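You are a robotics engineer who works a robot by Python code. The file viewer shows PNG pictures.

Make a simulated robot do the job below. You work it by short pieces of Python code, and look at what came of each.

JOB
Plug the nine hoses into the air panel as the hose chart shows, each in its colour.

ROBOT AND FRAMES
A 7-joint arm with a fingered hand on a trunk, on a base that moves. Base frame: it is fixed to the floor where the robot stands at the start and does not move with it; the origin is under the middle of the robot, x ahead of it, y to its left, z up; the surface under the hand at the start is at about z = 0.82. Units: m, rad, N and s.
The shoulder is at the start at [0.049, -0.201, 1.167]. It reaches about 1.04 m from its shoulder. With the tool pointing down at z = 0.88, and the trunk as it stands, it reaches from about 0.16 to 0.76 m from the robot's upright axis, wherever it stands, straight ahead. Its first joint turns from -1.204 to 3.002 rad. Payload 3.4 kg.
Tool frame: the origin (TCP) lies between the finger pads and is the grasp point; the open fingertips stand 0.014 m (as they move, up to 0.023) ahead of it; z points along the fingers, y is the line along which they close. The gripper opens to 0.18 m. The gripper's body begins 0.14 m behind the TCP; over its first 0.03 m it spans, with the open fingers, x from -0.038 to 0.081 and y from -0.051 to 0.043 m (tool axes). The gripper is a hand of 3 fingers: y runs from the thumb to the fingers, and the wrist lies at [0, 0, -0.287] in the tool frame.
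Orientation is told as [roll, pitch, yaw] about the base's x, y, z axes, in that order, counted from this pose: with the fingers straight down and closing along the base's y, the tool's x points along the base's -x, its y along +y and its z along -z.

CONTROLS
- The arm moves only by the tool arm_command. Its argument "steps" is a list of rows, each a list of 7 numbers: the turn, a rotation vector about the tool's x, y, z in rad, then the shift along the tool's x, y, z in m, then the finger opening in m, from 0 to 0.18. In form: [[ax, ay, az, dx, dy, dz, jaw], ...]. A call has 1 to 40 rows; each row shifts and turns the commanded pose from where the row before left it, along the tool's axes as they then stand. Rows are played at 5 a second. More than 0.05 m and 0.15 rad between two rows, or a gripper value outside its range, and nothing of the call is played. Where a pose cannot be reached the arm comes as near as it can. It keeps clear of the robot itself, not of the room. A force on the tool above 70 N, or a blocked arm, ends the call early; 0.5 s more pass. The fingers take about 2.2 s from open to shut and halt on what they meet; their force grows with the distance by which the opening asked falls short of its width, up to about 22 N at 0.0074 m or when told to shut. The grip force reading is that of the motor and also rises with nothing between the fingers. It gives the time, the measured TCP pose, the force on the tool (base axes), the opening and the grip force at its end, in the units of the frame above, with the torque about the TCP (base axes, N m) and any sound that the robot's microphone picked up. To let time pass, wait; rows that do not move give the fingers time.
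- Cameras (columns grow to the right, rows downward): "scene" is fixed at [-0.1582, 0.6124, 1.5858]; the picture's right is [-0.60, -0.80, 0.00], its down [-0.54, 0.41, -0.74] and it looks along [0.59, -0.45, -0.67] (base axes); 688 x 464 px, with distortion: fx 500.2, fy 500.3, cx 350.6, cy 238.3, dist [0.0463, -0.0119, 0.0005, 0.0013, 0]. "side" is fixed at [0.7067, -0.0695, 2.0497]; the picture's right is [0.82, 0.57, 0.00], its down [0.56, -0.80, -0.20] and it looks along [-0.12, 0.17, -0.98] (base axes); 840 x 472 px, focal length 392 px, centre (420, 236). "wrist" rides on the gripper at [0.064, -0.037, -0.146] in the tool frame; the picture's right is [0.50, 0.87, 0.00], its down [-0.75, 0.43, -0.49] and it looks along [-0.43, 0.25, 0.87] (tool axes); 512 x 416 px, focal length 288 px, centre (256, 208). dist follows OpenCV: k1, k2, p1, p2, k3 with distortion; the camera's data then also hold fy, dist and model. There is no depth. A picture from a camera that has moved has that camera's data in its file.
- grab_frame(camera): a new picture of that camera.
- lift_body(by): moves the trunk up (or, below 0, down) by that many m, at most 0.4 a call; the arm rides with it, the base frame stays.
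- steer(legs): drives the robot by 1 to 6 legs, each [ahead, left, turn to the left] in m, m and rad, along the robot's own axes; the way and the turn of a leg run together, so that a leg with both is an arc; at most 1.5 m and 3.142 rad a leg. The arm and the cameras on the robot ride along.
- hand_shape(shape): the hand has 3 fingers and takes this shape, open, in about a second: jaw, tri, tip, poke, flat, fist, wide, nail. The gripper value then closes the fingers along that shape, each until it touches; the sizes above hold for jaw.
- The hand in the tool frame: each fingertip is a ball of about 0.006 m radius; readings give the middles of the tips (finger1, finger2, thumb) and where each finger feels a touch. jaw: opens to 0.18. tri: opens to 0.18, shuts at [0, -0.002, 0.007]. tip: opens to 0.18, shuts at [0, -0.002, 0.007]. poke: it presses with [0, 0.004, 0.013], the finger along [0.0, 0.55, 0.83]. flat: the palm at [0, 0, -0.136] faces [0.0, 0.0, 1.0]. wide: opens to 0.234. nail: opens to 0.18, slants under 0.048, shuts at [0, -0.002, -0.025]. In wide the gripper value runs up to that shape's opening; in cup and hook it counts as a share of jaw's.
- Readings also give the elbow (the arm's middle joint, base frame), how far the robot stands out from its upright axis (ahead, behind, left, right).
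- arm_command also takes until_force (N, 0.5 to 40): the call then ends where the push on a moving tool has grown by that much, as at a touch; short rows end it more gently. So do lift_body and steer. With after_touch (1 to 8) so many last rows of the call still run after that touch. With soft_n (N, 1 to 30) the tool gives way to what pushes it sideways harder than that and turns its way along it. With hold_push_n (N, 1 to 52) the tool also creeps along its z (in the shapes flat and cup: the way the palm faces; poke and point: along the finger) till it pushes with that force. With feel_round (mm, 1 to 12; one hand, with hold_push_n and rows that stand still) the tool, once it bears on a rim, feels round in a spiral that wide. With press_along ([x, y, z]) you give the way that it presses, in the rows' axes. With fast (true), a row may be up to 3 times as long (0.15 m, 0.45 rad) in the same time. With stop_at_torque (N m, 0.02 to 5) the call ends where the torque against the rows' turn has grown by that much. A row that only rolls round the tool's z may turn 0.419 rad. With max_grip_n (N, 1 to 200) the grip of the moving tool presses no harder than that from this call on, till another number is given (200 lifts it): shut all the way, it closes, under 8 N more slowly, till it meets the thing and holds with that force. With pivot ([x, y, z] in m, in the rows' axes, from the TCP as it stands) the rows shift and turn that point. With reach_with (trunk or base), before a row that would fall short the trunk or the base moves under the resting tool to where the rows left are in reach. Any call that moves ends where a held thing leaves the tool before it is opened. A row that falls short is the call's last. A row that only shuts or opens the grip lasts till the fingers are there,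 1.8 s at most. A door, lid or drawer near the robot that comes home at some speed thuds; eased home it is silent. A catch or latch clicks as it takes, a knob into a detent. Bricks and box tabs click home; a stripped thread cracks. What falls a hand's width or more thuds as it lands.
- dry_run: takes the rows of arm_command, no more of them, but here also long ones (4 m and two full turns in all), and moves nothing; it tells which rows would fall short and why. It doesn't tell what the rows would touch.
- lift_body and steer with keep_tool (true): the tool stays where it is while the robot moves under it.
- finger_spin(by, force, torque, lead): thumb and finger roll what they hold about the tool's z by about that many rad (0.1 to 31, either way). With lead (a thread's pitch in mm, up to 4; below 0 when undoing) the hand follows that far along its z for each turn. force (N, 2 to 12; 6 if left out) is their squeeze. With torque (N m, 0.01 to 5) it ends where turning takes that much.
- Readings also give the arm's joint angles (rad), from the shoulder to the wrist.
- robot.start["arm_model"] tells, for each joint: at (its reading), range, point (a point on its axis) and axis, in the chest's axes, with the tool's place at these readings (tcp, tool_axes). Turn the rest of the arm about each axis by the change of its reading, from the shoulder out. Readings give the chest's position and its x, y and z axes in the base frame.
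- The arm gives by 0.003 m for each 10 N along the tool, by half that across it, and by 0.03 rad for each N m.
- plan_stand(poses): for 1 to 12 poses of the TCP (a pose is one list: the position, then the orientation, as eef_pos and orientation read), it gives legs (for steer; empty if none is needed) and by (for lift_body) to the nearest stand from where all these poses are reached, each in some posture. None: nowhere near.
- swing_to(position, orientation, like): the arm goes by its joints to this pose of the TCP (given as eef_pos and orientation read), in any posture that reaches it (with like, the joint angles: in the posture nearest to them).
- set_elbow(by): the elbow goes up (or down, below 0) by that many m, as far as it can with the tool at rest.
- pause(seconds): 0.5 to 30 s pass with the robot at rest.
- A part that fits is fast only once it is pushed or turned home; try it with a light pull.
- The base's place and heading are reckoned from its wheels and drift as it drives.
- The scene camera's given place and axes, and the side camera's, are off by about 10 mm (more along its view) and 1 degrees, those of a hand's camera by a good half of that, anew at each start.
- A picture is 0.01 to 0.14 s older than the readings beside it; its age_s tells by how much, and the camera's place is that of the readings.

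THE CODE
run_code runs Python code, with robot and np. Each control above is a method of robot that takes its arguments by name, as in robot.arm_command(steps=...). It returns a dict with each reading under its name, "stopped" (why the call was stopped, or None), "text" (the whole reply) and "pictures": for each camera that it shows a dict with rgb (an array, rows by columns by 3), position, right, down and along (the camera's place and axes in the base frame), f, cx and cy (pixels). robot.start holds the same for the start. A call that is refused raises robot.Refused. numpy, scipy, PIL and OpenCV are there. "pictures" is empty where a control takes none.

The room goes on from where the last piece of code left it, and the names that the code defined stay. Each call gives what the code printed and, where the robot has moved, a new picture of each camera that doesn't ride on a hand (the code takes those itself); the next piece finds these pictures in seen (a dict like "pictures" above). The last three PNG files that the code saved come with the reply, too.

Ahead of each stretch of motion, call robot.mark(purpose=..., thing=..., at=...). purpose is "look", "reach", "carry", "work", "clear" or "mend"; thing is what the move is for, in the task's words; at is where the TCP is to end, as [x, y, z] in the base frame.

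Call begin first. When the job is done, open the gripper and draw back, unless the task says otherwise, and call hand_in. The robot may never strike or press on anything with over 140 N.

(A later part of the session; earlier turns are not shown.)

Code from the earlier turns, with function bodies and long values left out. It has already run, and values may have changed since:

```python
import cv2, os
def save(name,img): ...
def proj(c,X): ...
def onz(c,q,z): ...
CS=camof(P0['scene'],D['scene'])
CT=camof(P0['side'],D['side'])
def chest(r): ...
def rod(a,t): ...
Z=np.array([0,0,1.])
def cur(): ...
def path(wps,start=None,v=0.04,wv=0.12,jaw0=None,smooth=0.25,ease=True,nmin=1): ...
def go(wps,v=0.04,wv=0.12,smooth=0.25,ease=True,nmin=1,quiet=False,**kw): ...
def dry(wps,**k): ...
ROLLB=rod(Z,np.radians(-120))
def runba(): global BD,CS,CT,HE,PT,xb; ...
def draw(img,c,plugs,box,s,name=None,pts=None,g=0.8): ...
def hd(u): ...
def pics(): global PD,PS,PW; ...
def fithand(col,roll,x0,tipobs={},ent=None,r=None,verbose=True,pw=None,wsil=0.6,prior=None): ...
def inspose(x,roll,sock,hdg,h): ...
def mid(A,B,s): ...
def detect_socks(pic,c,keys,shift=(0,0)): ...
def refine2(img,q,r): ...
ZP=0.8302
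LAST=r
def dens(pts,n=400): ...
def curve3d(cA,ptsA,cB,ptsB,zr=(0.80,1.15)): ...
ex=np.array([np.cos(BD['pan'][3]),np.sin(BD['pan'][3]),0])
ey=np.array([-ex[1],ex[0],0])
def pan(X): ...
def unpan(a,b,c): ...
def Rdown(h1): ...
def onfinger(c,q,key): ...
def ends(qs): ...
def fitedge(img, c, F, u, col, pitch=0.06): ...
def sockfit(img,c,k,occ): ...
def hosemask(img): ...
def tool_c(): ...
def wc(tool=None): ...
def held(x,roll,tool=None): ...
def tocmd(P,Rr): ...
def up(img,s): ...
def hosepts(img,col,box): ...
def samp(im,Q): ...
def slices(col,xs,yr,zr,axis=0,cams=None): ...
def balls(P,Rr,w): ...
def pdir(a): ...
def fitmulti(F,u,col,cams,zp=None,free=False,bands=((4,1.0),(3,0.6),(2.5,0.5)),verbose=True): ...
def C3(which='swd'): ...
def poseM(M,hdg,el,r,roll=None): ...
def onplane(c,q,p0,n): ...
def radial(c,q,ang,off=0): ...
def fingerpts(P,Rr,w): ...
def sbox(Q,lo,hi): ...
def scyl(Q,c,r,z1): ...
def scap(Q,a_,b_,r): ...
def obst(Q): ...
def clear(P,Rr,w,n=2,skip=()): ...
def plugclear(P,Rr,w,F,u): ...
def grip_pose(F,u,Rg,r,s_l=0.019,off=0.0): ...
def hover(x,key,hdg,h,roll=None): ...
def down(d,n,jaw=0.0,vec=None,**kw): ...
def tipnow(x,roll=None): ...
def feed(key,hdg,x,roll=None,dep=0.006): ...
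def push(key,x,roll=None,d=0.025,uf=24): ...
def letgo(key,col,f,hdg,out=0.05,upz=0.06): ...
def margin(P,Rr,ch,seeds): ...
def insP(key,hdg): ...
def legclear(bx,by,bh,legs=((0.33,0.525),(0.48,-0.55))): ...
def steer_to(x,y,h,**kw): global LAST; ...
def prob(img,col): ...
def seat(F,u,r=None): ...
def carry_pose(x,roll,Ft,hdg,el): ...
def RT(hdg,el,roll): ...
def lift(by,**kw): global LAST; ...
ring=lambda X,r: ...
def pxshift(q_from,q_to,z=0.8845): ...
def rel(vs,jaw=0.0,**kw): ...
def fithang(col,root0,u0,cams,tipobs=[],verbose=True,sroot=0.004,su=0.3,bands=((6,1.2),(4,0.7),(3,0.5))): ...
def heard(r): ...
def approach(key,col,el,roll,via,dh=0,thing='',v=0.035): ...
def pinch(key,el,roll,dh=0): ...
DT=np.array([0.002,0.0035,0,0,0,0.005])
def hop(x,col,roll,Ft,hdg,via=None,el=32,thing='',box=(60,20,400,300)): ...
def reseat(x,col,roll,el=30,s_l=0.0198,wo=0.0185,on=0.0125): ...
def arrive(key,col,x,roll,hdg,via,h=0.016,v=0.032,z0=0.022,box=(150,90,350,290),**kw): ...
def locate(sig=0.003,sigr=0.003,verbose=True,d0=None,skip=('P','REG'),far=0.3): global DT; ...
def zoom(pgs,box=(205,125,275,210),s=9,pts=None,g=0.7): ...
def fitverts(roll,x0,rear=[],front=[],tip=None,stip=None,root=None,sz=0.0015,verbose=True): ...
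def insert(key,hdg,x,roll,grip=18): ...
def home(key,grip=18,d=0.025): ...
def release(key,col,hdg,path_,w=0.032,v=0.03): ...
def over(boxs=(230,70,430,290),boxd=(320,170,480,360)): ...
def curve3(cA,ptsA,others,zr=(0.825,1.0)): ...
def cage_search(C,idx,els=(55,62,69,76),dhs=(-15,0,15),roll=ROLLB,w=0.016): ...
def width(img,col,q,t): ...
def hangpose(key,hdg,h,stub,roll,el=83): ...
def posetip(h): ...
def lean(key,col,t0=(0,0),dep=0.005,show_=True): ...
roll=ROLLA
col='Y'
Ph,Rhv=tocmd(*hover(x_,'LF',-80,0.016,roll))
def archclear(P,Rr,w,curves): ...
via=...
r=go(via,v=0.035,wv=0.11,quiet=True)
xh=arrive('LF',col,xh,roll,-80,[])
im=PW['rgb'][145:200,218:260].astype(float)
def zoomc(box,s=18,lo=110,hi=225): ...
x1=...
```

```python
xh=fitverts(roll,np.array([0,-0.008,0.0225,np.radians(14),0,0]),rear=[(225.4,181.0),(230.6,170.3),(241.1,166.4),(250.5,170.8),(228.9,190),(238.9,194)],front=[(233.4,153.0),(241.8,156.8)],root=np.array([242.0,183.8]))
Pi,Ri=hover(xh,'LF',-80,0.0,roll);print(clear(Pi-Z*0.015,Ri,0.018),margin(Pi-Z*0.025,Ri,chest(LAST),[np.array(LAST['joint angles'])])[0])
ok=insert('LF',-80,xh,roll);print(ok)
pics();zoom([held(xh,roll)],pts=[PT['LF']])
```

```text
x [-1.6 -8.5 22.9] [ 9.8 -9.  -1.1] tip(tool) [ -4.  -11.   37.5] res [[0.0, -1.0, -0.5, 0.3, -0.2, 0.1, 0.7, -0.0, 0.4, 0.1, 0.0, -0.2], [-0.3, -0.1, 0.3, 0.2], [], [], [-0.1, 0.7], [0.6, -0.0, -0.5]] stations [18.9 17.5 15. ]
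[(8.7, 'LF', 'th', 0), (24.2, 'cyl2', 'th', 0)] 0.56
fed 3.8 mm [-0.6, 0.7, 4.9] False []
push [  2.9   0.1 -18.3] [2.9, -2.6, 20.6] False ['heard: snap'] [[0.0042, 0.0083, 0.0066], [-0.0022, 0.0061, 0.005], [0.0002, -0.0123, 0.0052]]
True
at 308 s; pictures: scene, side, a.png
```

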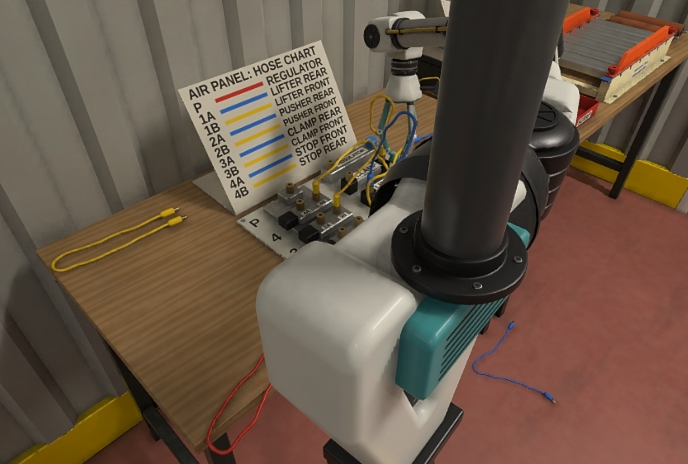

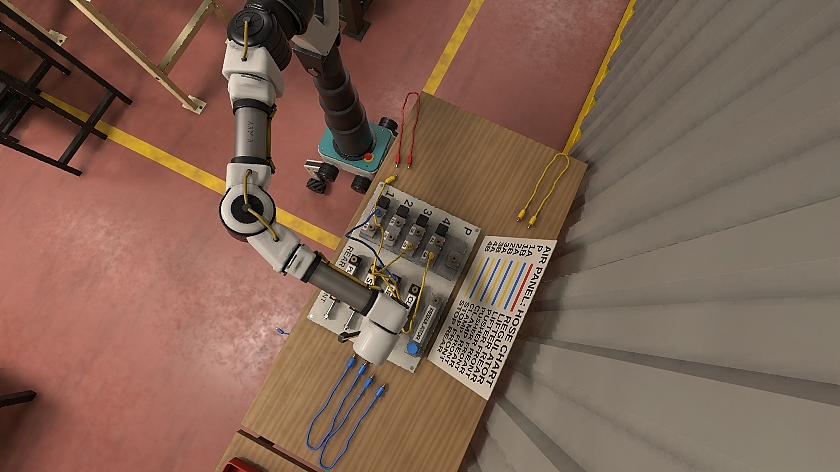

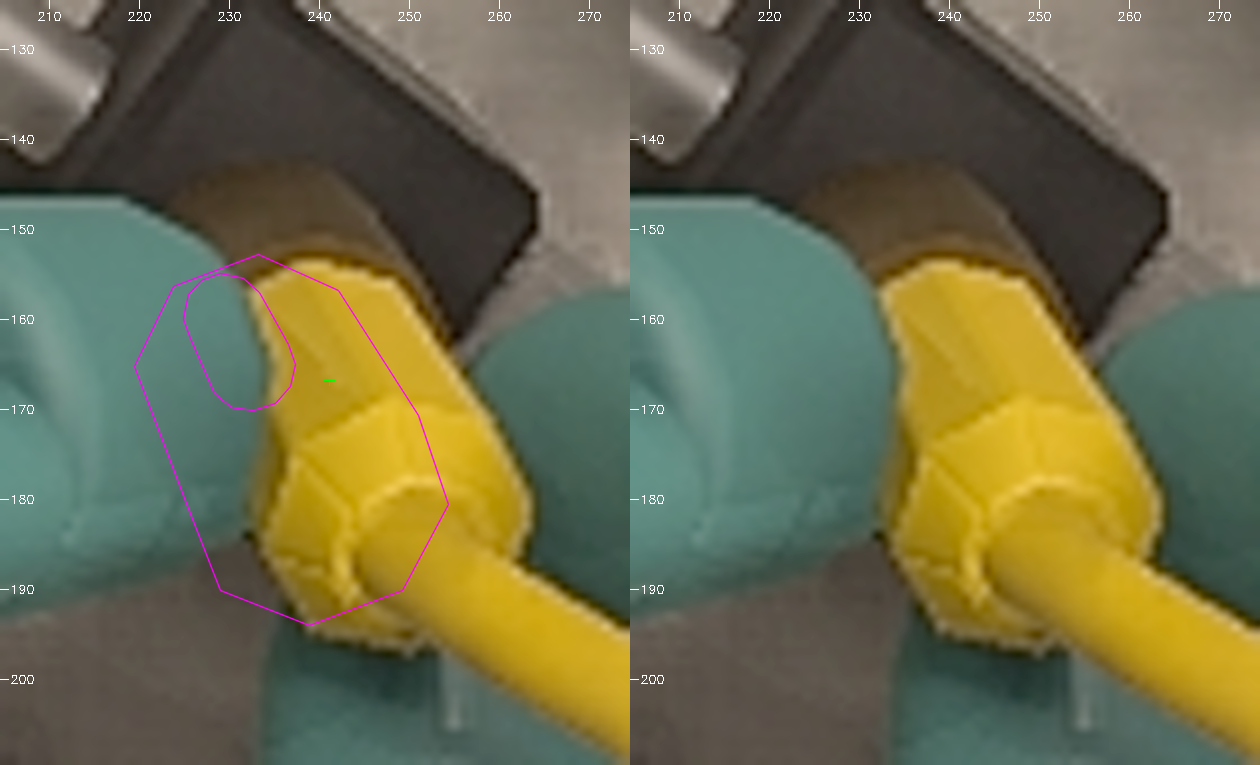

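```python
a0=cur()[0]+Z*0.01
pth=[(pdir(-80)*0.035+Z*0.045,None),(unpan(0.03,-0.33,1.0)-a0,RT(-95,105,roll)),(unpan(-0.075,-0.2,1.0)-a0,RT(-115,105,roll))]
r=dry([(a0+p,cur()[1] if R_ is None else R_,0.03) for p,R_ in pth]);assert 'every row' in r['text']
release('LF',col,-80,pth,v=0.035)
over(boxd=(330,130,490,350));draw(PW['rgb'],wc(),[],(0,0,512,416),2,'w.png')
```

```text
11 every row is in reach
fingertips at the last pose, as now bent (base frame): [[0.374, -0.073, 0.988], [0.38, -0.077, 0.988], [0.373, -0.094, 0.983]]
eased [2.6, -0.1, 1.4] []
[-0.5, -0.2, -0.3] None []
at 315 s; pictures: scene, side, a.png, w.png
```

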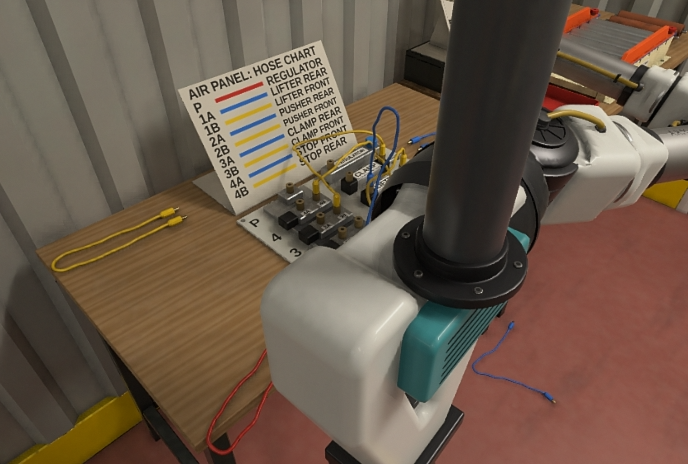

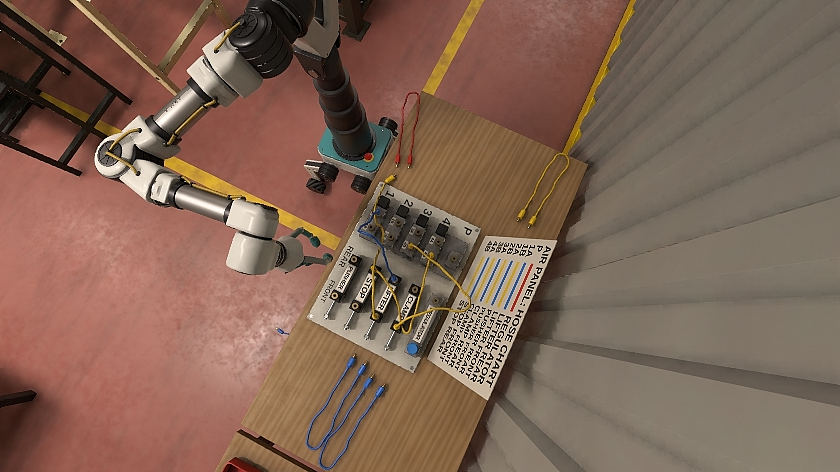

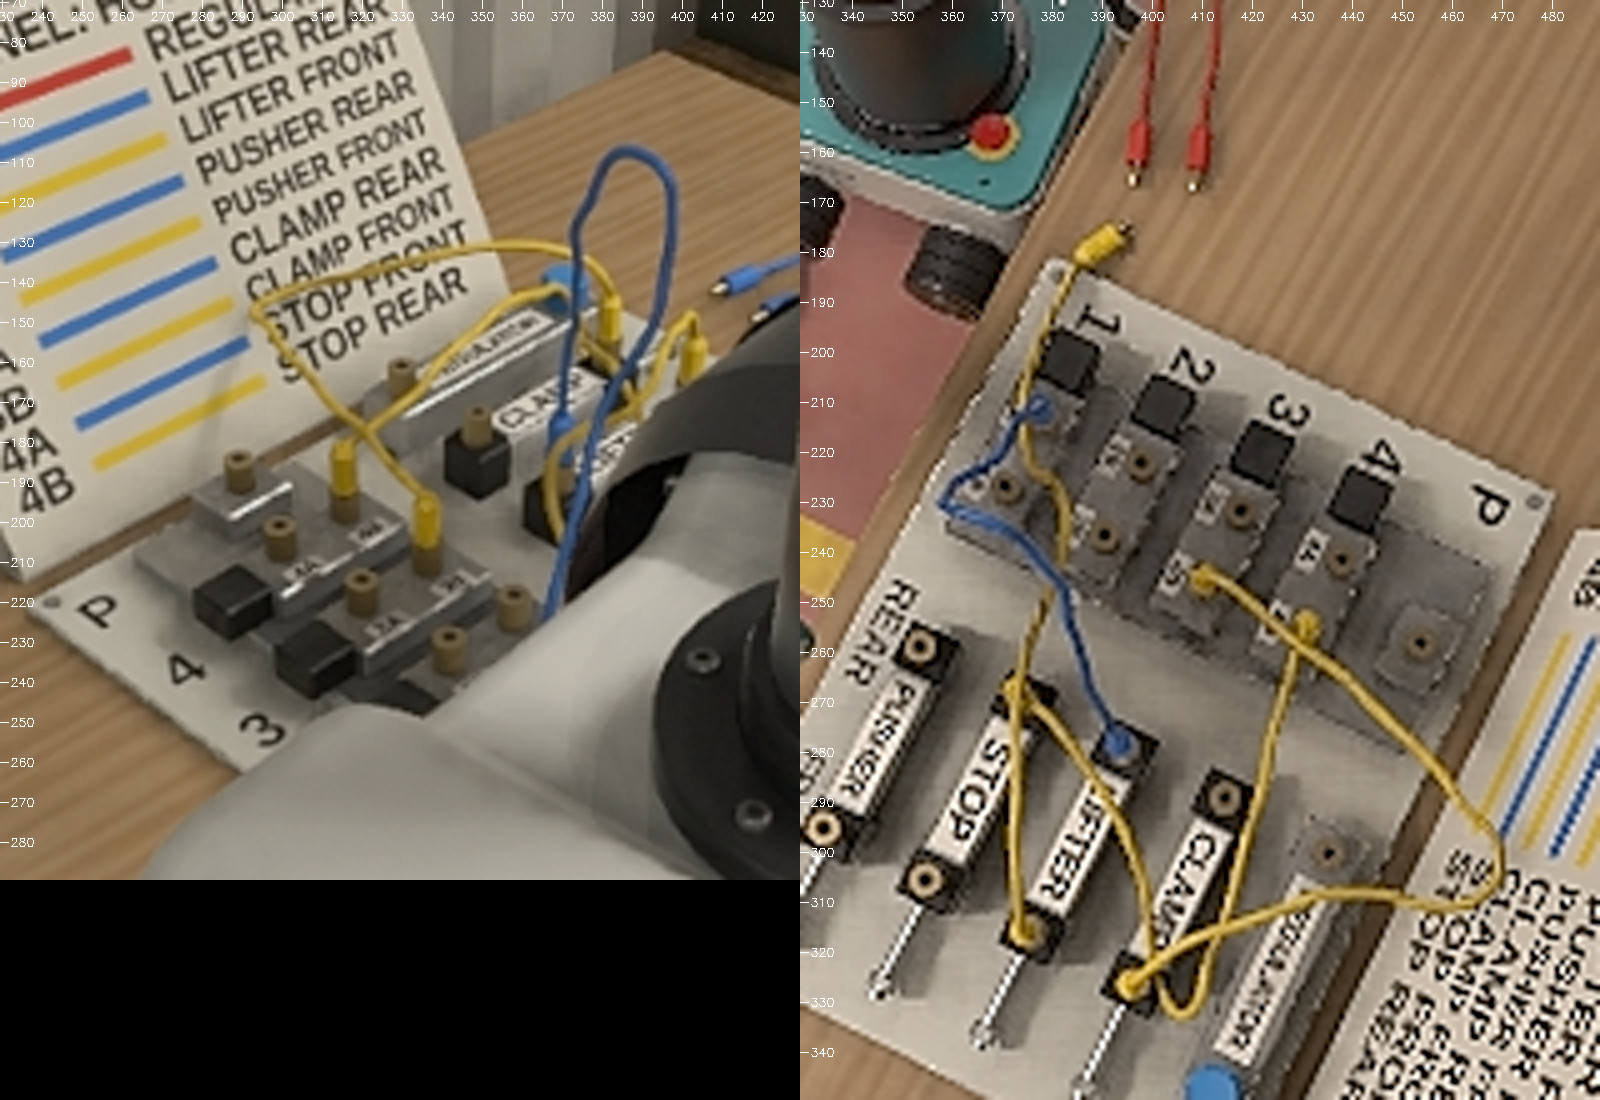

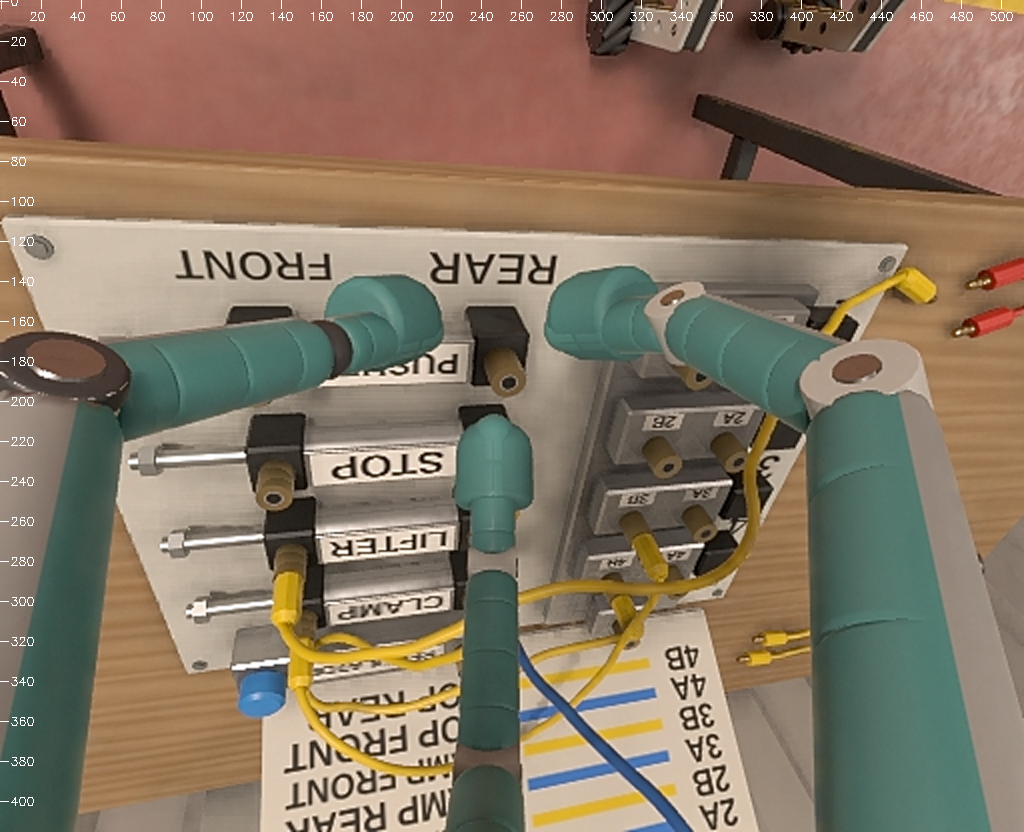

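```python
locate()
save('a.png',np.hstack([draw(PW['rgb'],wc(),[],(390,115,480,205),10,None),draw(PD['rgb'],CT,[],(360,165,405,225),15,None)]))
```

```text
DT [ 3.   3.3 -0.   0.   0.   4.1] {'PR': 0.0}
at 315 s; pictures: a.png
```

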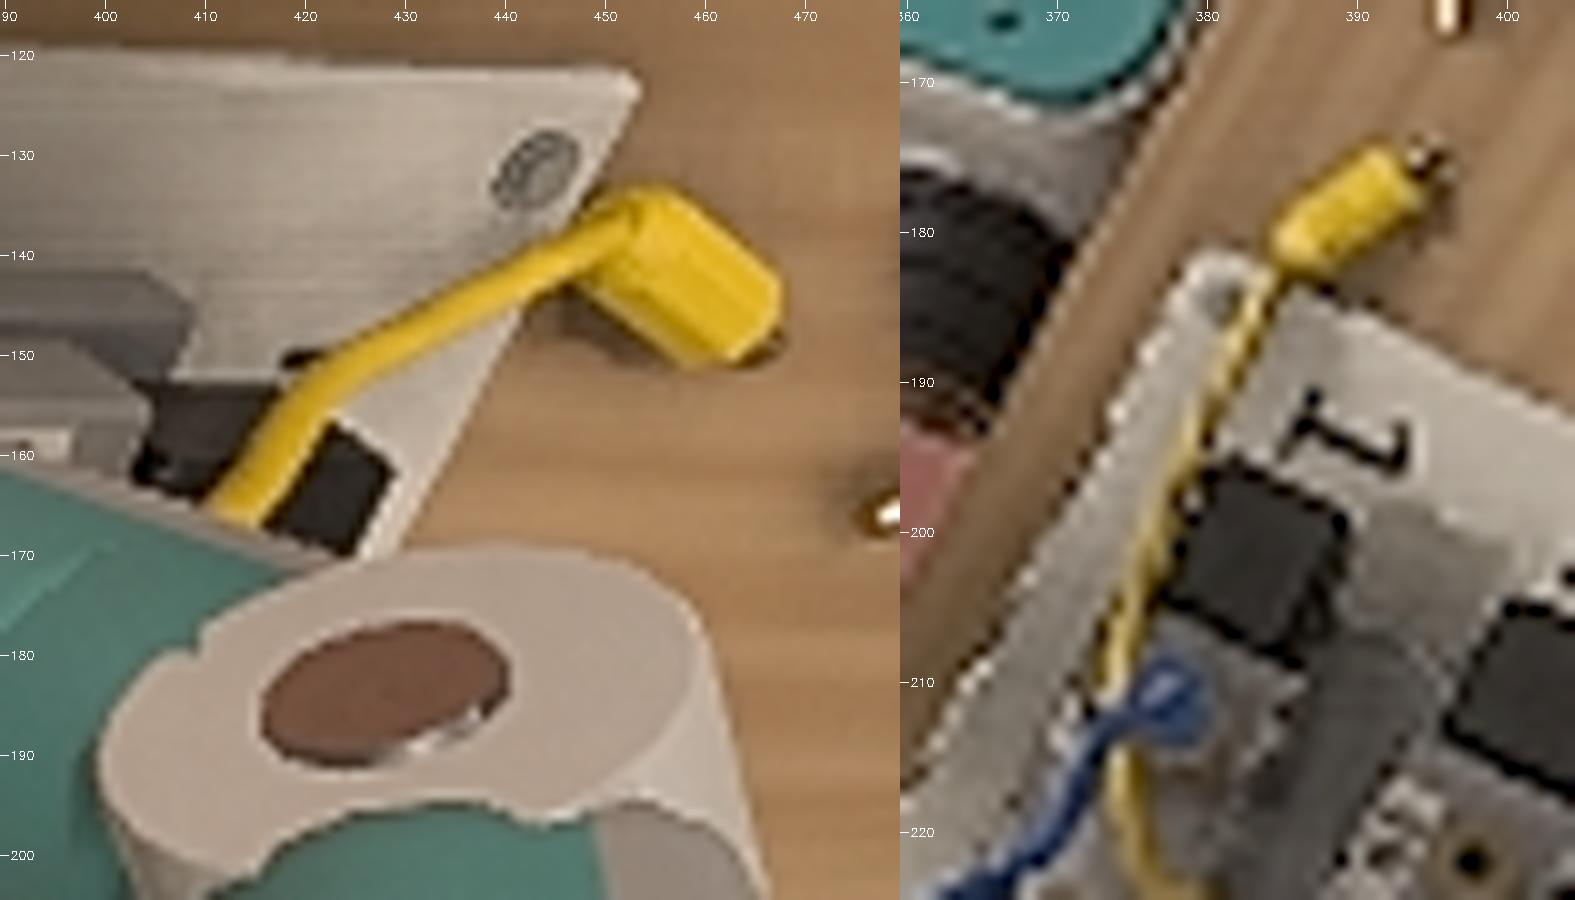

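```python
pw=np.array([(452.5,136),(447,139),(440,142.5),(432,146.5),(424,151),(419,155),(415.5,160),(412.5,165)])
pd_=np.array([(385.3,181.8),(383,185.3),(380.7,190),(378.3,196),(376,202),(374,208),(374,216),(376,223)])
C=curve3(wc(),pw,[(CT,pd_)],zr=(0.82,0.95));print(np.c_[pan(C[:,:3]),C[:,3]].round(4))
rt=ends([(wc(),(452.5,136)),(CT,(385.6,181.5))]);print(pan(rt[0]),rt[1])
tp=ends([(wc(),(466,149.5)),(CT,(394.8,175))]);print(pan(tp[0]),tp[1])
u=tp[0]-rt[0];print(np.linalg.norm(u));u/=np.linalg.norm(u)
F,u=fitmulti(rt[0]+u*0.031,u,'Y',C3('wd'),free=True);print(pan(F-u*0.031))
save('a.png',np.hstack([draw(PW['rgb'],wc(),[(F,u)],(390,115,480,205),10,None,list(C[:,:3])),draw(PD['rgb'],CT,[(F,u)],(360,165,405,225),15,None,list(C[:,:3]))]))
```

```text
[[-0.0397  0.1153  0.8305  0.6634]
 [-0.0375  0.1032  0.8355  0.0228]
 [-0.036   0.0864  0.843   0.0254]
 [-0.0333  0.0706  0.849   0.0652]
 [-0.0304  0.0549  0.8555  0.0213]
 [-0.0278  0.0446  0.861   0.0629]
 [-0.0252  0.0352  0.8685  0.0334]
 [-0.0225  0.027   0.8755  0.0574]]
[-0.0386  0.116   0.8292] [np.float64(0.0008534200414268448), np.float64(0.0008534200414268584)]
[-0.0208  0.1484  0.8319] [np.float64(0.0005294260423504183), np.float64(0.0005294260423503957)]
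0.03699889079356518
F [-0.0249  0.1415  0.8306] hdg(panel) 67.0 pitch 13.1 rms [('w', 445, 0.28), ('d', 86, 0.28)]
[-0.0367  0.1137  0.8236]
at 315 s; pictures: a.png
```

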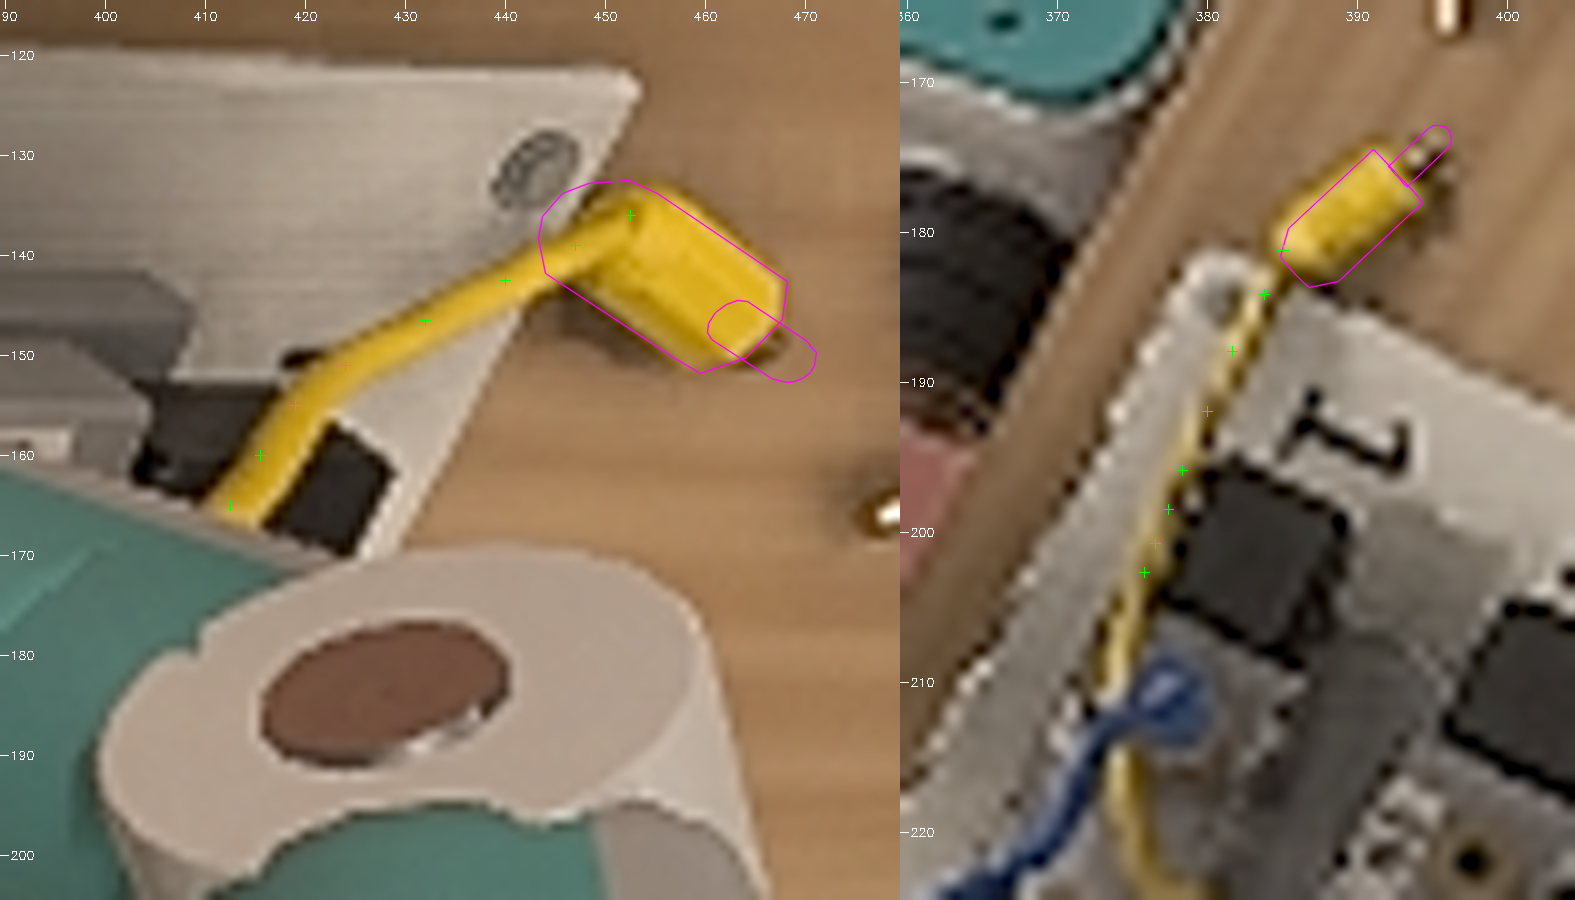

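```python
print(proj(wc(),unpan(-0.056,0.11,0.829)),proj(CT,unpan(-0.056,0.11,0.829)))
bs=[(370.5,176),(372,150),(373.5,125),(379,112),(387,107),(395,111),(397.5,123),(393,145),(384,165),(374,192)]
bd=[(393.6,279),(386,262),(380,243),(370,235),(359,231),(362,226),(369,221),(377.6,212)]
Cb=curve3(CS,np.array(bs),[(CT,np.array(bd))],zr=(0.9,1.2));print(np.c_[pan(Cb[:,:3]),Cb[:,3]].round(3))
root=unpan(-0.0393,0.1155,0.833);hv=unpan(-0.0333,0.0706,0.851)-root;hv/=np.linalg.norm(hv);print(hd(-hv)-hd(ex),np.degrees(np.arcsin(hv[2])))
ch=chest(LAST);q0=np.array(LAST['joint angles'])
BL=np.array([unpan(*p) for p in [(0.136,-0.16,0.915),(0.125,-0.15,0.99),(0.09,-0.115,1.09),(0.045,-0.08,1.143),(0.02,-0.075,1.12),(0.012,-0.05,1.03),(0.003,-0.02,0.96),(0,0,0.915)]])
for s in (0.022,0.028):
  for hh in (78,88,98):
    for el in (48,54,60):
        Rc=RT(hh,el,ROLLB);Pc=root+hv*s-Rc[:,2]*0.007
        print(s,hh,el,round(np.degrees(np.arccos(-hv@Rc[:,2]))),clear(Pc,Rc,0.014,2),archclear(Pc,Rc,0.014,{'B':BL}),margin(Pc,Rc,ch,[q0])[0])
```

```text
[454.8334 123.3399] [379.9268 180.6317]
[[ 0.132 -0.157  0.911  0.019]
 [ 0.125 -0.151  0.987  0.048]
 [ 0.118 -0.143  1.055  0.015]
 [ 0.075 -0.109  1.114  0.119]
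 [ 0.041 -0.09   1.144  0.137]
 [ 0.034 -0.106  1.132  0.06 ]
 [ 0.027 -0.108  1.109  0.664]
 [ 0.02  -0.091  1.072  0.056]
 [ 0.04  -0.092  1.016  0.061]
 [ 0.073 -0.104  0.924  0.008]]
97.6 21.670831203344953
0.022 78 48 31 [(-15.2, 'valve0', 'f2', 10), (-8.2, '1A', 'f2', 17)] (0.004, 'B', 43) 0.19
0.022 78 54 36 [(-14.4, 'valve0', 'f2', 9), (-5.8, '1A', 'f2', 18)] (0.001, 'B', 43) 0.12
0.022 78 60 41 [(-13.0, 'valve0', 'f2', 8), (-1.1, '1A', 'f2', 18)] (0.005, 'B', 42) 0.07
0.022 88 48 27 [(-17.0, 'valve0', 'f2', 10), (-15.4, '1A', 'f2', 19)] (-0.01, 'B', 44) 0.28
0.022 88 54 33 [(-14.3, 'valve0', 'f2', 9), (-8.7, '1A', 'f2', 19)] (-0.007, 'B', 74) 0.19
0.022 88 60 39 [(-12.2, 'valve0', 'f2', 9), (1.7, '1A', 'f2', 19)] (-0.007, 'B', 74) 0.12
0.022 98 48 26 [(-14.4, 'valve0', 'f2', 10), (-2.6, '1A', 'f2', 21)] (-0.026, 'B', 72) 0.35
0.022 98 54 32 [(-12.2, 'valve0', 'f2', 10), (2.3, 'plate', 'f2', 0)] (-0.036, 'B', 74) 0.26
0.022 98 60 38 [(-7.9, 'valve0', 'f2', 10), (2.9, 'plate', 'f2', 0)] (-0.03, 'B', 74) 0.18
0.028 78 48 31 [(-14.8, 'valve0', 'f2', 10), (-11.3, '1A', 'f2', 17)] (0.005, 'B', 43) 0.2
0.028 78 54 36 [(-14.2, 'valve0', 'f2', 9), (-9.6, '1A', 'f2', 17)] (-0.001, 'B', 42) 0.13
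0.028 78 60 41 [(-14.3, 'valve0', 'f2', 8), (-6.2, '1A', 'f2', 18)] (-0.0, 'B', 42) 0.07
0.028 88 48 27 [(-18.4, 'valve0', 'f2', 9), (-14.5, '1A', 'f2', 19)] (-0.007, 'B', 72) 0.29
0.028 88 54 33 [(-15.1, 'valve0', 'f2', 8), (-9.1, '1A', 'f2', 19)] (-0.008, 'B', 45) 0.2
0.028 88 60 39 [(-13.4, 'valve0', 'f2', 8), (-1.5, '1A', 'f2', 18)] (-0.008, 'B', 74) 0.13
0.028 98 48 26 [(-15.0, 'valve0', 'f2', 9), (-2.1, '1A', 'f2', 20)] (-0.027, 'B', 72) 0.36
0.028 98 54 32 [(-13.3, 'valve0', 'f2', 9), (2.5, '1A', 'f2', 20)] (-0.035, 'B', 74) 0.27
0.028 98 60 38 [(-10.2, 'valve0', 'f2', 9), (5.1, 'plate', 'f2', 0)] (-0.033, 'B', 74) 0.19
at 315 s; pictures: none, as the robot has not moved
```

```python
def cage_opt(root,hv,H,ss=(0.02,0.024),hhs=range(60,150,8),els=(48,56,64,72),rls=range(-50,51,10),base=ROLLB,w=0.014,amax=37,arch=None,n=12):
    """H: points of the hose from the root on"""
    D=np.vstack([np.linspace(a,b,8) for a,b in zip(H[:-1],H[1:])]);out=[];ch=chest(LAST);q0=np.array(LAST['joint angles'])
    for s in ss:
      for hh in hhs:
        for el in els:
          R0=RT(hh,el,base);al=np.degrees(np.arccos(-hv@R0[:,2]))
          if al>amax: continue
          for rl in rls:
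            Rc=R0@rod(Z,np.radians(rl));Pc=root+hv*s-Rc[:,2]*0.007
            c=clear(Pc,Rc,w,1)[0];fp=fingerpts(Pc,Rc,w)
            dh=(np.linalg.norm(fp[:,None,:3]-D[None],axis=2).min(1)-fp[:,3]-0.003).min()*1000
            out.append([round(min(c[0],dh+1),1),s,hh,el,rl,round(al),c,round(dh,1),Pc,Rc])
    out.sort(key=lambda o:-o[0])
    for o in out[:n]: print(o[:8],archclear(o[8],o[9],w,arch) if arch else '',margin(o[8],o[9],ch,[q0])[0])
    return out
H=np.array([root,root+hv*0.065,unpan(-0.0225,0.027,0.878),unpan(-0.012,0.0,0.905),unpan(0.01,-0.04,0.94)])
out=cage_opt(root,hv,H,arch={'B':BL},n=25)
```

```text
[2.2, 0.024, 116, 56, -10, 37, (2.2, 'plate', 'th', 0), np.float64(2.2)] (-0.046, 'B', 74) 0.34
[1.8, 0.02, 116, 56, 0, 37, (1.8, 'plate', 'f2', 0), np.float64(2.2)] (-0.045, 'B', 74) 0.33
[1.3, 0.024, 100, 56, -20, 34, (1.3, 'plate', 'th', 0), np.float64(2.2)] (-0.043, 'B', 74) 0.25
[1.3, 0.024, 108, 56, -20, 35, (1.3, 'plate', 'th', 0), np.float64(2.4)] (-0.063, 'B', 74) 0.29
[1.3, 0.024, 116, 56, -20, 37, (1.3, 'plate', 'th', 0), np.float64(1.5)] (-0.046, 'B', 74) 0.34
[0.7, 0.02, 108, 56, -10, 35, (0.7, 'plate', 'th', 0), np.float64(2.5)] (-0.062, 'B', 74) 0.29
[0.7, 0.02, 116, 56, -10, 37, (0.7, 'plate', 'th', 0), np.float64(1.8)] (-0.045, 'B', 74) 0.33
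[0.6, 0.024, 92, 56, -30, 35, (0.6, 'plate', 'th', 0), np.float64(2.1)] (-0.02, 'B', 74) 0.19
[0.6, 0.024, 100, 56, -30, 34, (0.6, 'plate', 'th', 0), np.float64(2.5)] (-0.043, 'B', 74) 0.25
[0.6, 0.024, 108, 56, -30, 35, (0.6, 'plate', 'th', 0), np.float64(2.2)] (-0.063, 'B', 74) 0.29
[0.5, 0.024, 124, 48, 10, 34, (0.5, 'valve0', 'f2', 11), np.float64(0.4)] (-0.019, 'B', 72) 0.52
[0.3, 0.024, 108, 56, -10, 35, (0.3, 'valve0', 'f2', 11), np.float64(2.2)] (-0.063, 'B', 74) 0.29
[0.2, 0.024, 68, 48, 20, 35, (0.2, 'plate', 'f2', 0), np.float64(2.1)] (0.032, 'B', 72) 0.11
[0.1, 0.024, 84, 56, -30, 36, (0.1, 'valve0', 'f2', 9), np.float64(1.8)] (0.003, 'B', 74) 0.14
[0.0, 0.024, 84, 56, -40, 36, (0.0, 'plate', 'th', 0), np.float64(2.0)] (0.003, 'B', 74) 0.14
[0.0, 0.024, 84, 56, 40, 36, (0.0, 'plate', 'f2', 0), np.float64(1.7)] (0.003, 'B', 74) 0.14
[0.0, 0.024, 92, 56, -40, 35, (0.0, 'plate', 'th', 0), np.float64(2.4)] (-0.02, 'B', 74) 0.19
[0.0, 0.024, 100, 56, -40, 34, (0.0, 'plate', 'th', 0), np.float64(2.4)] (-0.043, 'B', 74) 0.25
[-0.2, 0.02, 68, 48, 10, 35, (-0.2, 'plate', 'f2', 0), np.float64(1.6)] (0.029, 'B', 43) 0.11
[-0.2, 0.02, 100, 56, -20, 34, (-0.2, 'plate', 'th', 0), np.float64(2.7)] (-0.043, 'B', 74) 0.24
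[-0.2, 0.02, 108, 56, -20, 35, (-0.2, 'plate', 'th', 0), np.float64(2.1)] (-0.062, 'B', 74) 0.29
[-0.2, 0.02, 116, 56, -20, 37, (-0.2, 'plate', 'th', 0), np.float64(0.9)] (-0.045, 'B', 74) 0.33
[-0.2, 0.02, 124, 48, 10, 34, (-0.2, 'plate', 'f2', 0), np.float64(2.1)] (-0.017, 'B', 72) 0.52
[np.float64(-0.2), 0.024, 108, 56, -40, 35, (0.0, 'plate', 'th', 0), np.float64(-1.2)] (-0.063, 'B', 74) 0.29
[-0.3, 0.024, 68, 48, 10, 35, (-0.3, 'valve0', 'f2', 8), np.float64(1.8)] (0.028, 'B', 42) 0.11
at 315 s; pictures: none, as the robot has not moved
```

```python
camA,ptsA=wc(),pw.copy()
Rc=RT(82,54,ROLLB)@rod(Z,np.radians(-28));Pc=root+hv*0.022-Rc[:,2]*0.007
print(clear(Pc,Rc,0.014,3),(pan(balls(Pc,Rc,0.014))-pan(root+hv*0.022)).round(4))
Pp,Rp=tocmd(Pc+Z*0.024-ex*0.008,Rc)
w=[(unpan(-0.08,-0.04,0.96),mid(cur()[1],Rp,0.6),0.026),(Pp+Z*0.025-ex*0.012-ey*0.03,Rp,0.022),(Pp,Rp,0.022)]
r=dry(w,v=0.035);assert 'every row' in r['text']
print(min(clear(p,R_,j,1)[0] for p,R_,j in path(w,v=0.02)),min(archclear(p,R_,j,{'B':BL}) for p,R_,j in path(w,v=0.02)))
robot.mark(purpose='reach',thing='yellow hose just behind its loose plug',at=[float(v) for v in tocmd(Pc,Rc)[0]])
r=go(w,v=0.035,quiet=True);print(r['contact_force'],r['joint angles'],(1000*(cur()[0]-Pp)).round(1))
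pics();locate()
draw(PW['rgb'],wc(),[],(110,60,400,340),3,'w.png',[root+hv*s for s in (0,0.01,0.02,0.03,0.04,0.05)]+[unpan(-0.056,0.11,0.829),unpan(-0.045,0.1,0.829)])
```

```text
[(-2.6, 'valve0', 'f2', 9), (-0.4, 'plate', 'th', 0), (6.1, 'table', 'th', 0)] [[-0.0047  0.01    0.0067]
 [ 0.0128 -0.0022 -0.0003]
 [-0.0081 -0.0079 -0.0065]]
12 every row is in reach
fingertips at the last pose, as now bent (base frame): [[0.352, 0.227, 0.878], [0.385, 0.21, 0.866], [0.351, 0.196, 0.855]]
(10.9, 'valve0', 'f2', 4) (0.007, 'B', 40)
[-0.2, -0.1, 0.3] [1.698, 1.841, -2.224, 2.438, 1.649, -0.81, -0.396] [0.9 1.8 2. ]
no sockets
at 318 s; pictures: scene, side, w.png
```

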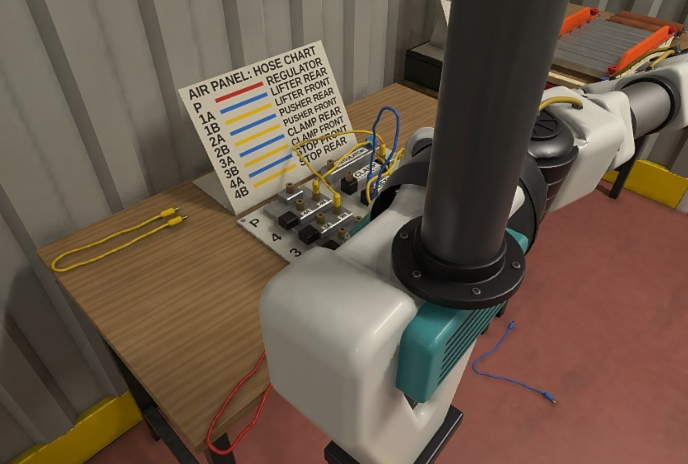

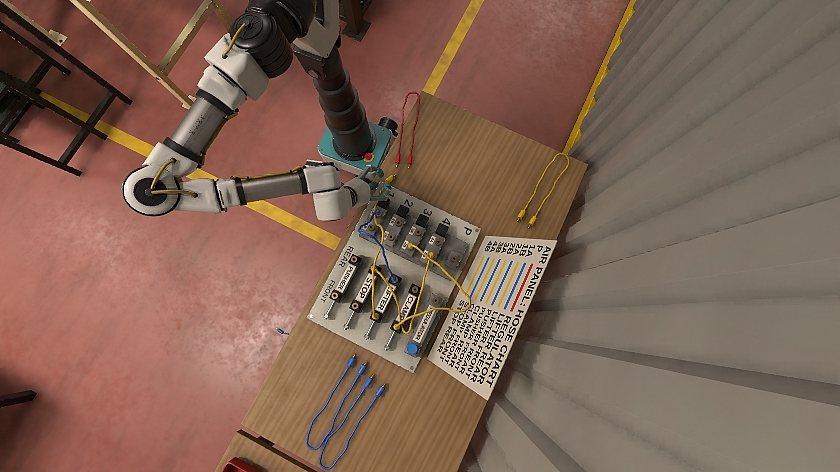

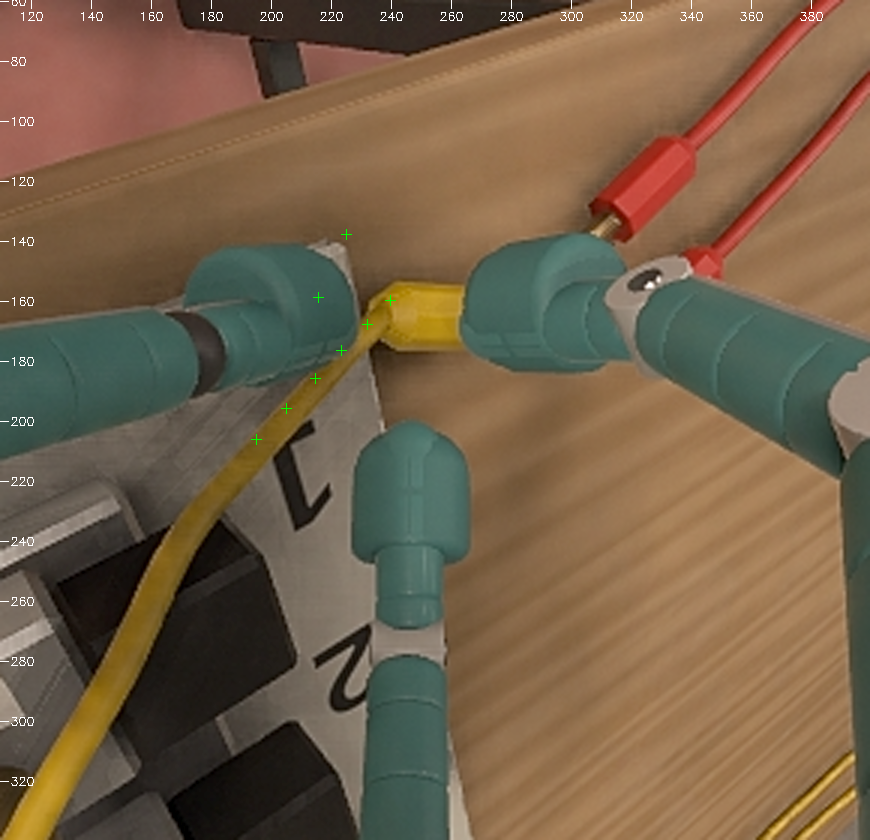

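```python
def centre(img,col,q,t,hw=9):
    n=np.array([-t[1],t[0]])/np.hypot(*t);s=np.arange(-hw,hw+.01,0.25);Q=np.array(q)+s[:,None]*n
    p=cv2.remap(prob(img,col).astype(np.float32),Q[None,:,0].astype(np.float32),Q[None,:,1].astype(np.float32),cv2.INTER_LINEAR)[0]
    return np.array(q)+n*(p@s)/p.sum(),p.sum()*0.25
p2=[(233,170),(226,178),(216,188),(205,199),(194,210),(183,221),(171,236),(162,253),(153,275),(141,300)]
p2=np.array(p2,float);T_=np.gradient(p2,axis=0);c2=[centre(PW['rgb'],'Y',q,t) for q,t in zip(p2,T_)];print([(c.round(1).tolist(),round(float(w_),1)) for c,w_ in c2])
p2=np.array([(237.5,163.5)]+[c for c,_ in c2[2:]])
C=curve3(wc(),p2,[(camA,ptsA)],zr=(0.82,0.95));print(np.c_[pan(C[:,:3]),C[:,3]].round(4))
cn=ends([(wc(),(223,140.3)),(camA,(453.3,123))]);print('corner',pan(cn[0]),cn[1])
cn=ends([(wc(),(237.5,163.5)),(camA,(452.5,136))]);print('root',pan(cn[0]),cn[1])
cn=ends([(wc(),(196,247)),(camA,(429,162))]);print('coil corner',pan(cn[0]),cn[1])
draw(PW['rgb'],wc(),[],(150,120,290,270),6,'w.png',list(C[:,:3]))
```

```text
[([234.5, 171.3], 11.5), ([226.8, 178.8], 1.8), ([215.6, 187.6], 6.3), ([205.7, 199.7], 8.2), ([194.8, 210.8], 7.9), ([184.4, 222.2], 8.0), ([172.9, 237.2], 8.3), ([162.9, 253.4], 10.2), ([153.1, 275.1], 11.4), ([140.5, 299.8], 12.4)]
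[[-0.0303  0.1204  0.82    0.0658]
 [-0.0251  0.0947  0.829   0.0437]
 [-0.0216  0.0842  0.832   0.014 ]
 [-0.0225  0.0723  0.8395  0.0579]
 [-0.0233  0.0616  0.847   0.0509]
 [-0.0232  0.0505  0.855   0.0706]
 [-0.0226  0.0411  0.863   0.0613]
 [-0.02    0.0315  0.8715  0.2723]
 [-0.0224  0.0214  0.885   4.4455]]
corner [-0.0555  0.1081  0.8286] [np.float64(0.000687771101820359), np.float64(0.0006877711018202276)]
root [-0.0398  0.1116  0.8346] [np.float64(0.0015146515615506407), np.float64(0.0015146515615507557)]
coil corner [-0.0211  0.0571  0.8684] [np.float64(0.0011191093909677324), np.float64(0.0011191093909677697)]
at 318 s; pictures: w.png
```

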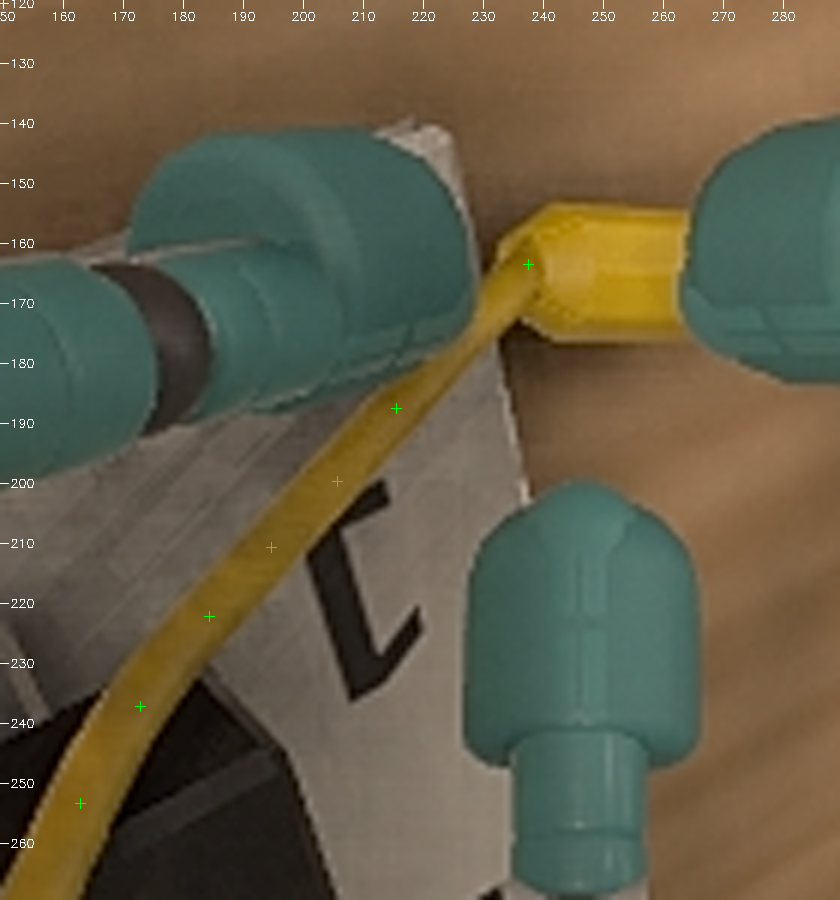

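```python
sh=unpan(-0.056,0.11,0.829)-onz(wc(),(223.3,140.0),0.829);print('shift',sh*1000)
DT[:2]+=sh[:2];print(DT*1000)
print(proj(wc(),unpan(-0.056,0.11,0.829)),proj(wc(),unpan(-0.02,0.11,0.829)),proj(wc(),unpan(-0.0165,0.0586,0.867)))
pd2=pd_+np.array([0.1,-0.4])
C=curve3(wc(),p2,[(CT,pd2)],zr=(0.82,0.95));print(np.c_[pan(C[:,:3]),C[:,3]].round(4))
F0=unpan(-0.024,0.143,ZP);F,u=fitmulti(F0,pdir(62),'Y',C3('w'));print('root flat',pan(F-u*0.031))
draw(PW['rgb'],wc(),[(F,u)],(150,120,290,270),6,'w.png',list(C[:,:3])+[unpan(v,0.11,0.829) for v in (-0.056,-0.04,-0.02,0)])
```

```text
shift [-1.1753  1.4442  0.    ]
[ 1.7792  4.7569 -0.0225  0.0113  0.0349  4.0832]
[223.3 140. ] [233.5164 186.9929] [195.8615 251.7767]
[[-0.0379  0.1151  0.8325  0.1526]
 [-0.0359  0.0892  0.8455  0.0592]
 [-0.0342  0.0789  0.8505  0.0049]
 [-0.0325  0.0695  0.8535  0.0251]
 [-0.0311  0.0607  0.857   0.0635]
 [-0.0289  0.0509  0.8615  0.014 ]
 [-0.0266  0.0422  0.867   0.0037]
 [-0.0239  0.0329  0.875   0.0291]
 [-0.021   0.023   0.8825  0.0903]]
F [-0.0256  0.1413  0.8302] hdg(panel) 68.3 pitch -0.0 rms [('w', 518, 0.26)]
root flat [-0.037   0.1125  0.8302]
at 318 s; pictures: w.png
```

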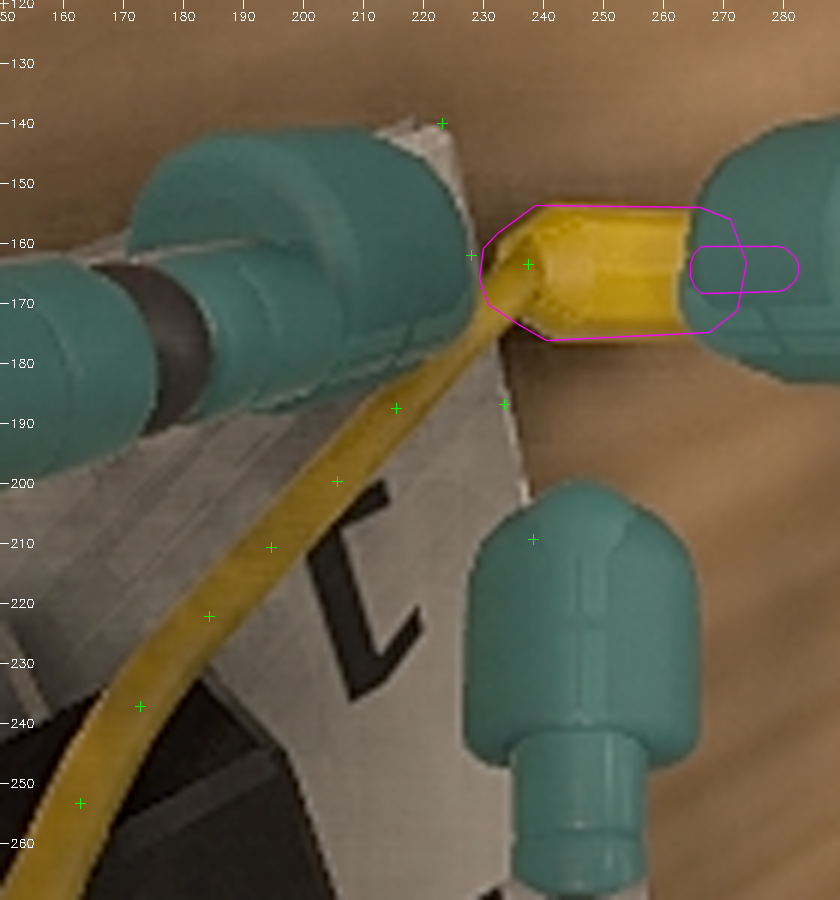

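```python
root=unpan(-0.0378,0.1148,0.8322);hv=unpan(-0.0333,0.0740,0.8515)-root;hv/=np.linalg.norm(hv);print(hd(-hv)-hd(ex),np.degrees(np.arcsin(hv[2])))
H=np.vstack([root,C[3:,:3],unpan(-0.012,0.0,0.905)])
out=cage_opt(root,hv,H,ss=(0.019,0.022),hhs=range(76,104,4),els=(54,57,60),rls=range(-45,-14,5),amax=37,arch={'B':BL},n=16)
```

```text
96.3 25.182346139315975
[2.0, 0.022, 100, 60, -15, 35, (2.0, 'plate', 'th', 0), np.float64(2.1)] (-0.035, 'B', 74) 0.19
[1.6, 0.022, 92, 60, -20, 35, (1.6, 'plate', 'th', 0), np.float64(1.9)] (-0.017, 'B', 74) 0.14
[1.6, 0.022, 96, 60, -20, 35, (1.6, 'plate', 'th', 0), np.float64(2.0)] (-0.026, 'B', 74) 0.16
[1.6, 0.022, 100, 60, -20, 35, (1.6, 'plate', 'th', 0), np.float64(2.2)] (-0.035, 'B', 74) 0.19
[1.2, 0.022, 88, 60, -25, 35, (1.2, 'plate', 'th', 0), np.float64(1.8)] (-0.007, 'B', 74) 0.12
[1.2, 0.022, 92, 60, -25, 35, (1.2, 'plate', 'th', 0), np.float64(2.0)] (-0.017, 'B', 74) 0.14
[1.2, 0.022, 96, 60, -25, 35, (1.2, 'plate', 'th', 0), np.float64(2.2)] (-0.026, 'B', 74) 0.16
[1.2, 0.022, 100, 60, -25, 35, (1.2, 'plate', 'th', 0), np.float64(2.3)] (-0.035, 'B', 74) 0.19
[1.1, 0.022, 96, 57, -20, 32, (1.1, 'plate', 'th', 0), np.float64(2.4)] (-0.032, 'B', 74) 0.2
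[1.1, 0.022, 100, 57, -20, 32, (1.1, 'plate', 'th', 0), np.float64(2.6)] (-0.043, 'B', 74) 0.23
[0.9, 0.022, 80, 60, -30, 37, (0.9, 'plate', 'th', 0), np.float64(1.5)] (0.013, 'B', 74) 0.07
[0.9, 0.022, 84, 60, -30, 36, (0.9, 'plate', 'th', 0), np.float64(1.7)] (0.002, 'B', 74) 0.09
[0.9, 0.022, 88, 60, -30, 35, (0.9, 'plate', 'th', 0), np.float64(1.9)] (-0.007, 'B', 74) 0.12
[0.9, 0.022, 92, 60, -30, 35, (0.9, 'plate', 'th', 0), np.float64(2.1)] (-0.017, 'B', 74) 0.14
[0.9, 0.022, 96, 60, -30, 35, (0.9, 'plate', 'th', 0), np.float64(2.3)] (-0.026, 'B', 74) 0.16
[0.9, 0.022, 100, 60, -30, 35, (0.9, 'plate', 'th', 0), np.float64(2.1)] (-0.035, 'B', 74) 0.19
at 318 s; pictures: none, as the robot has not moved
```

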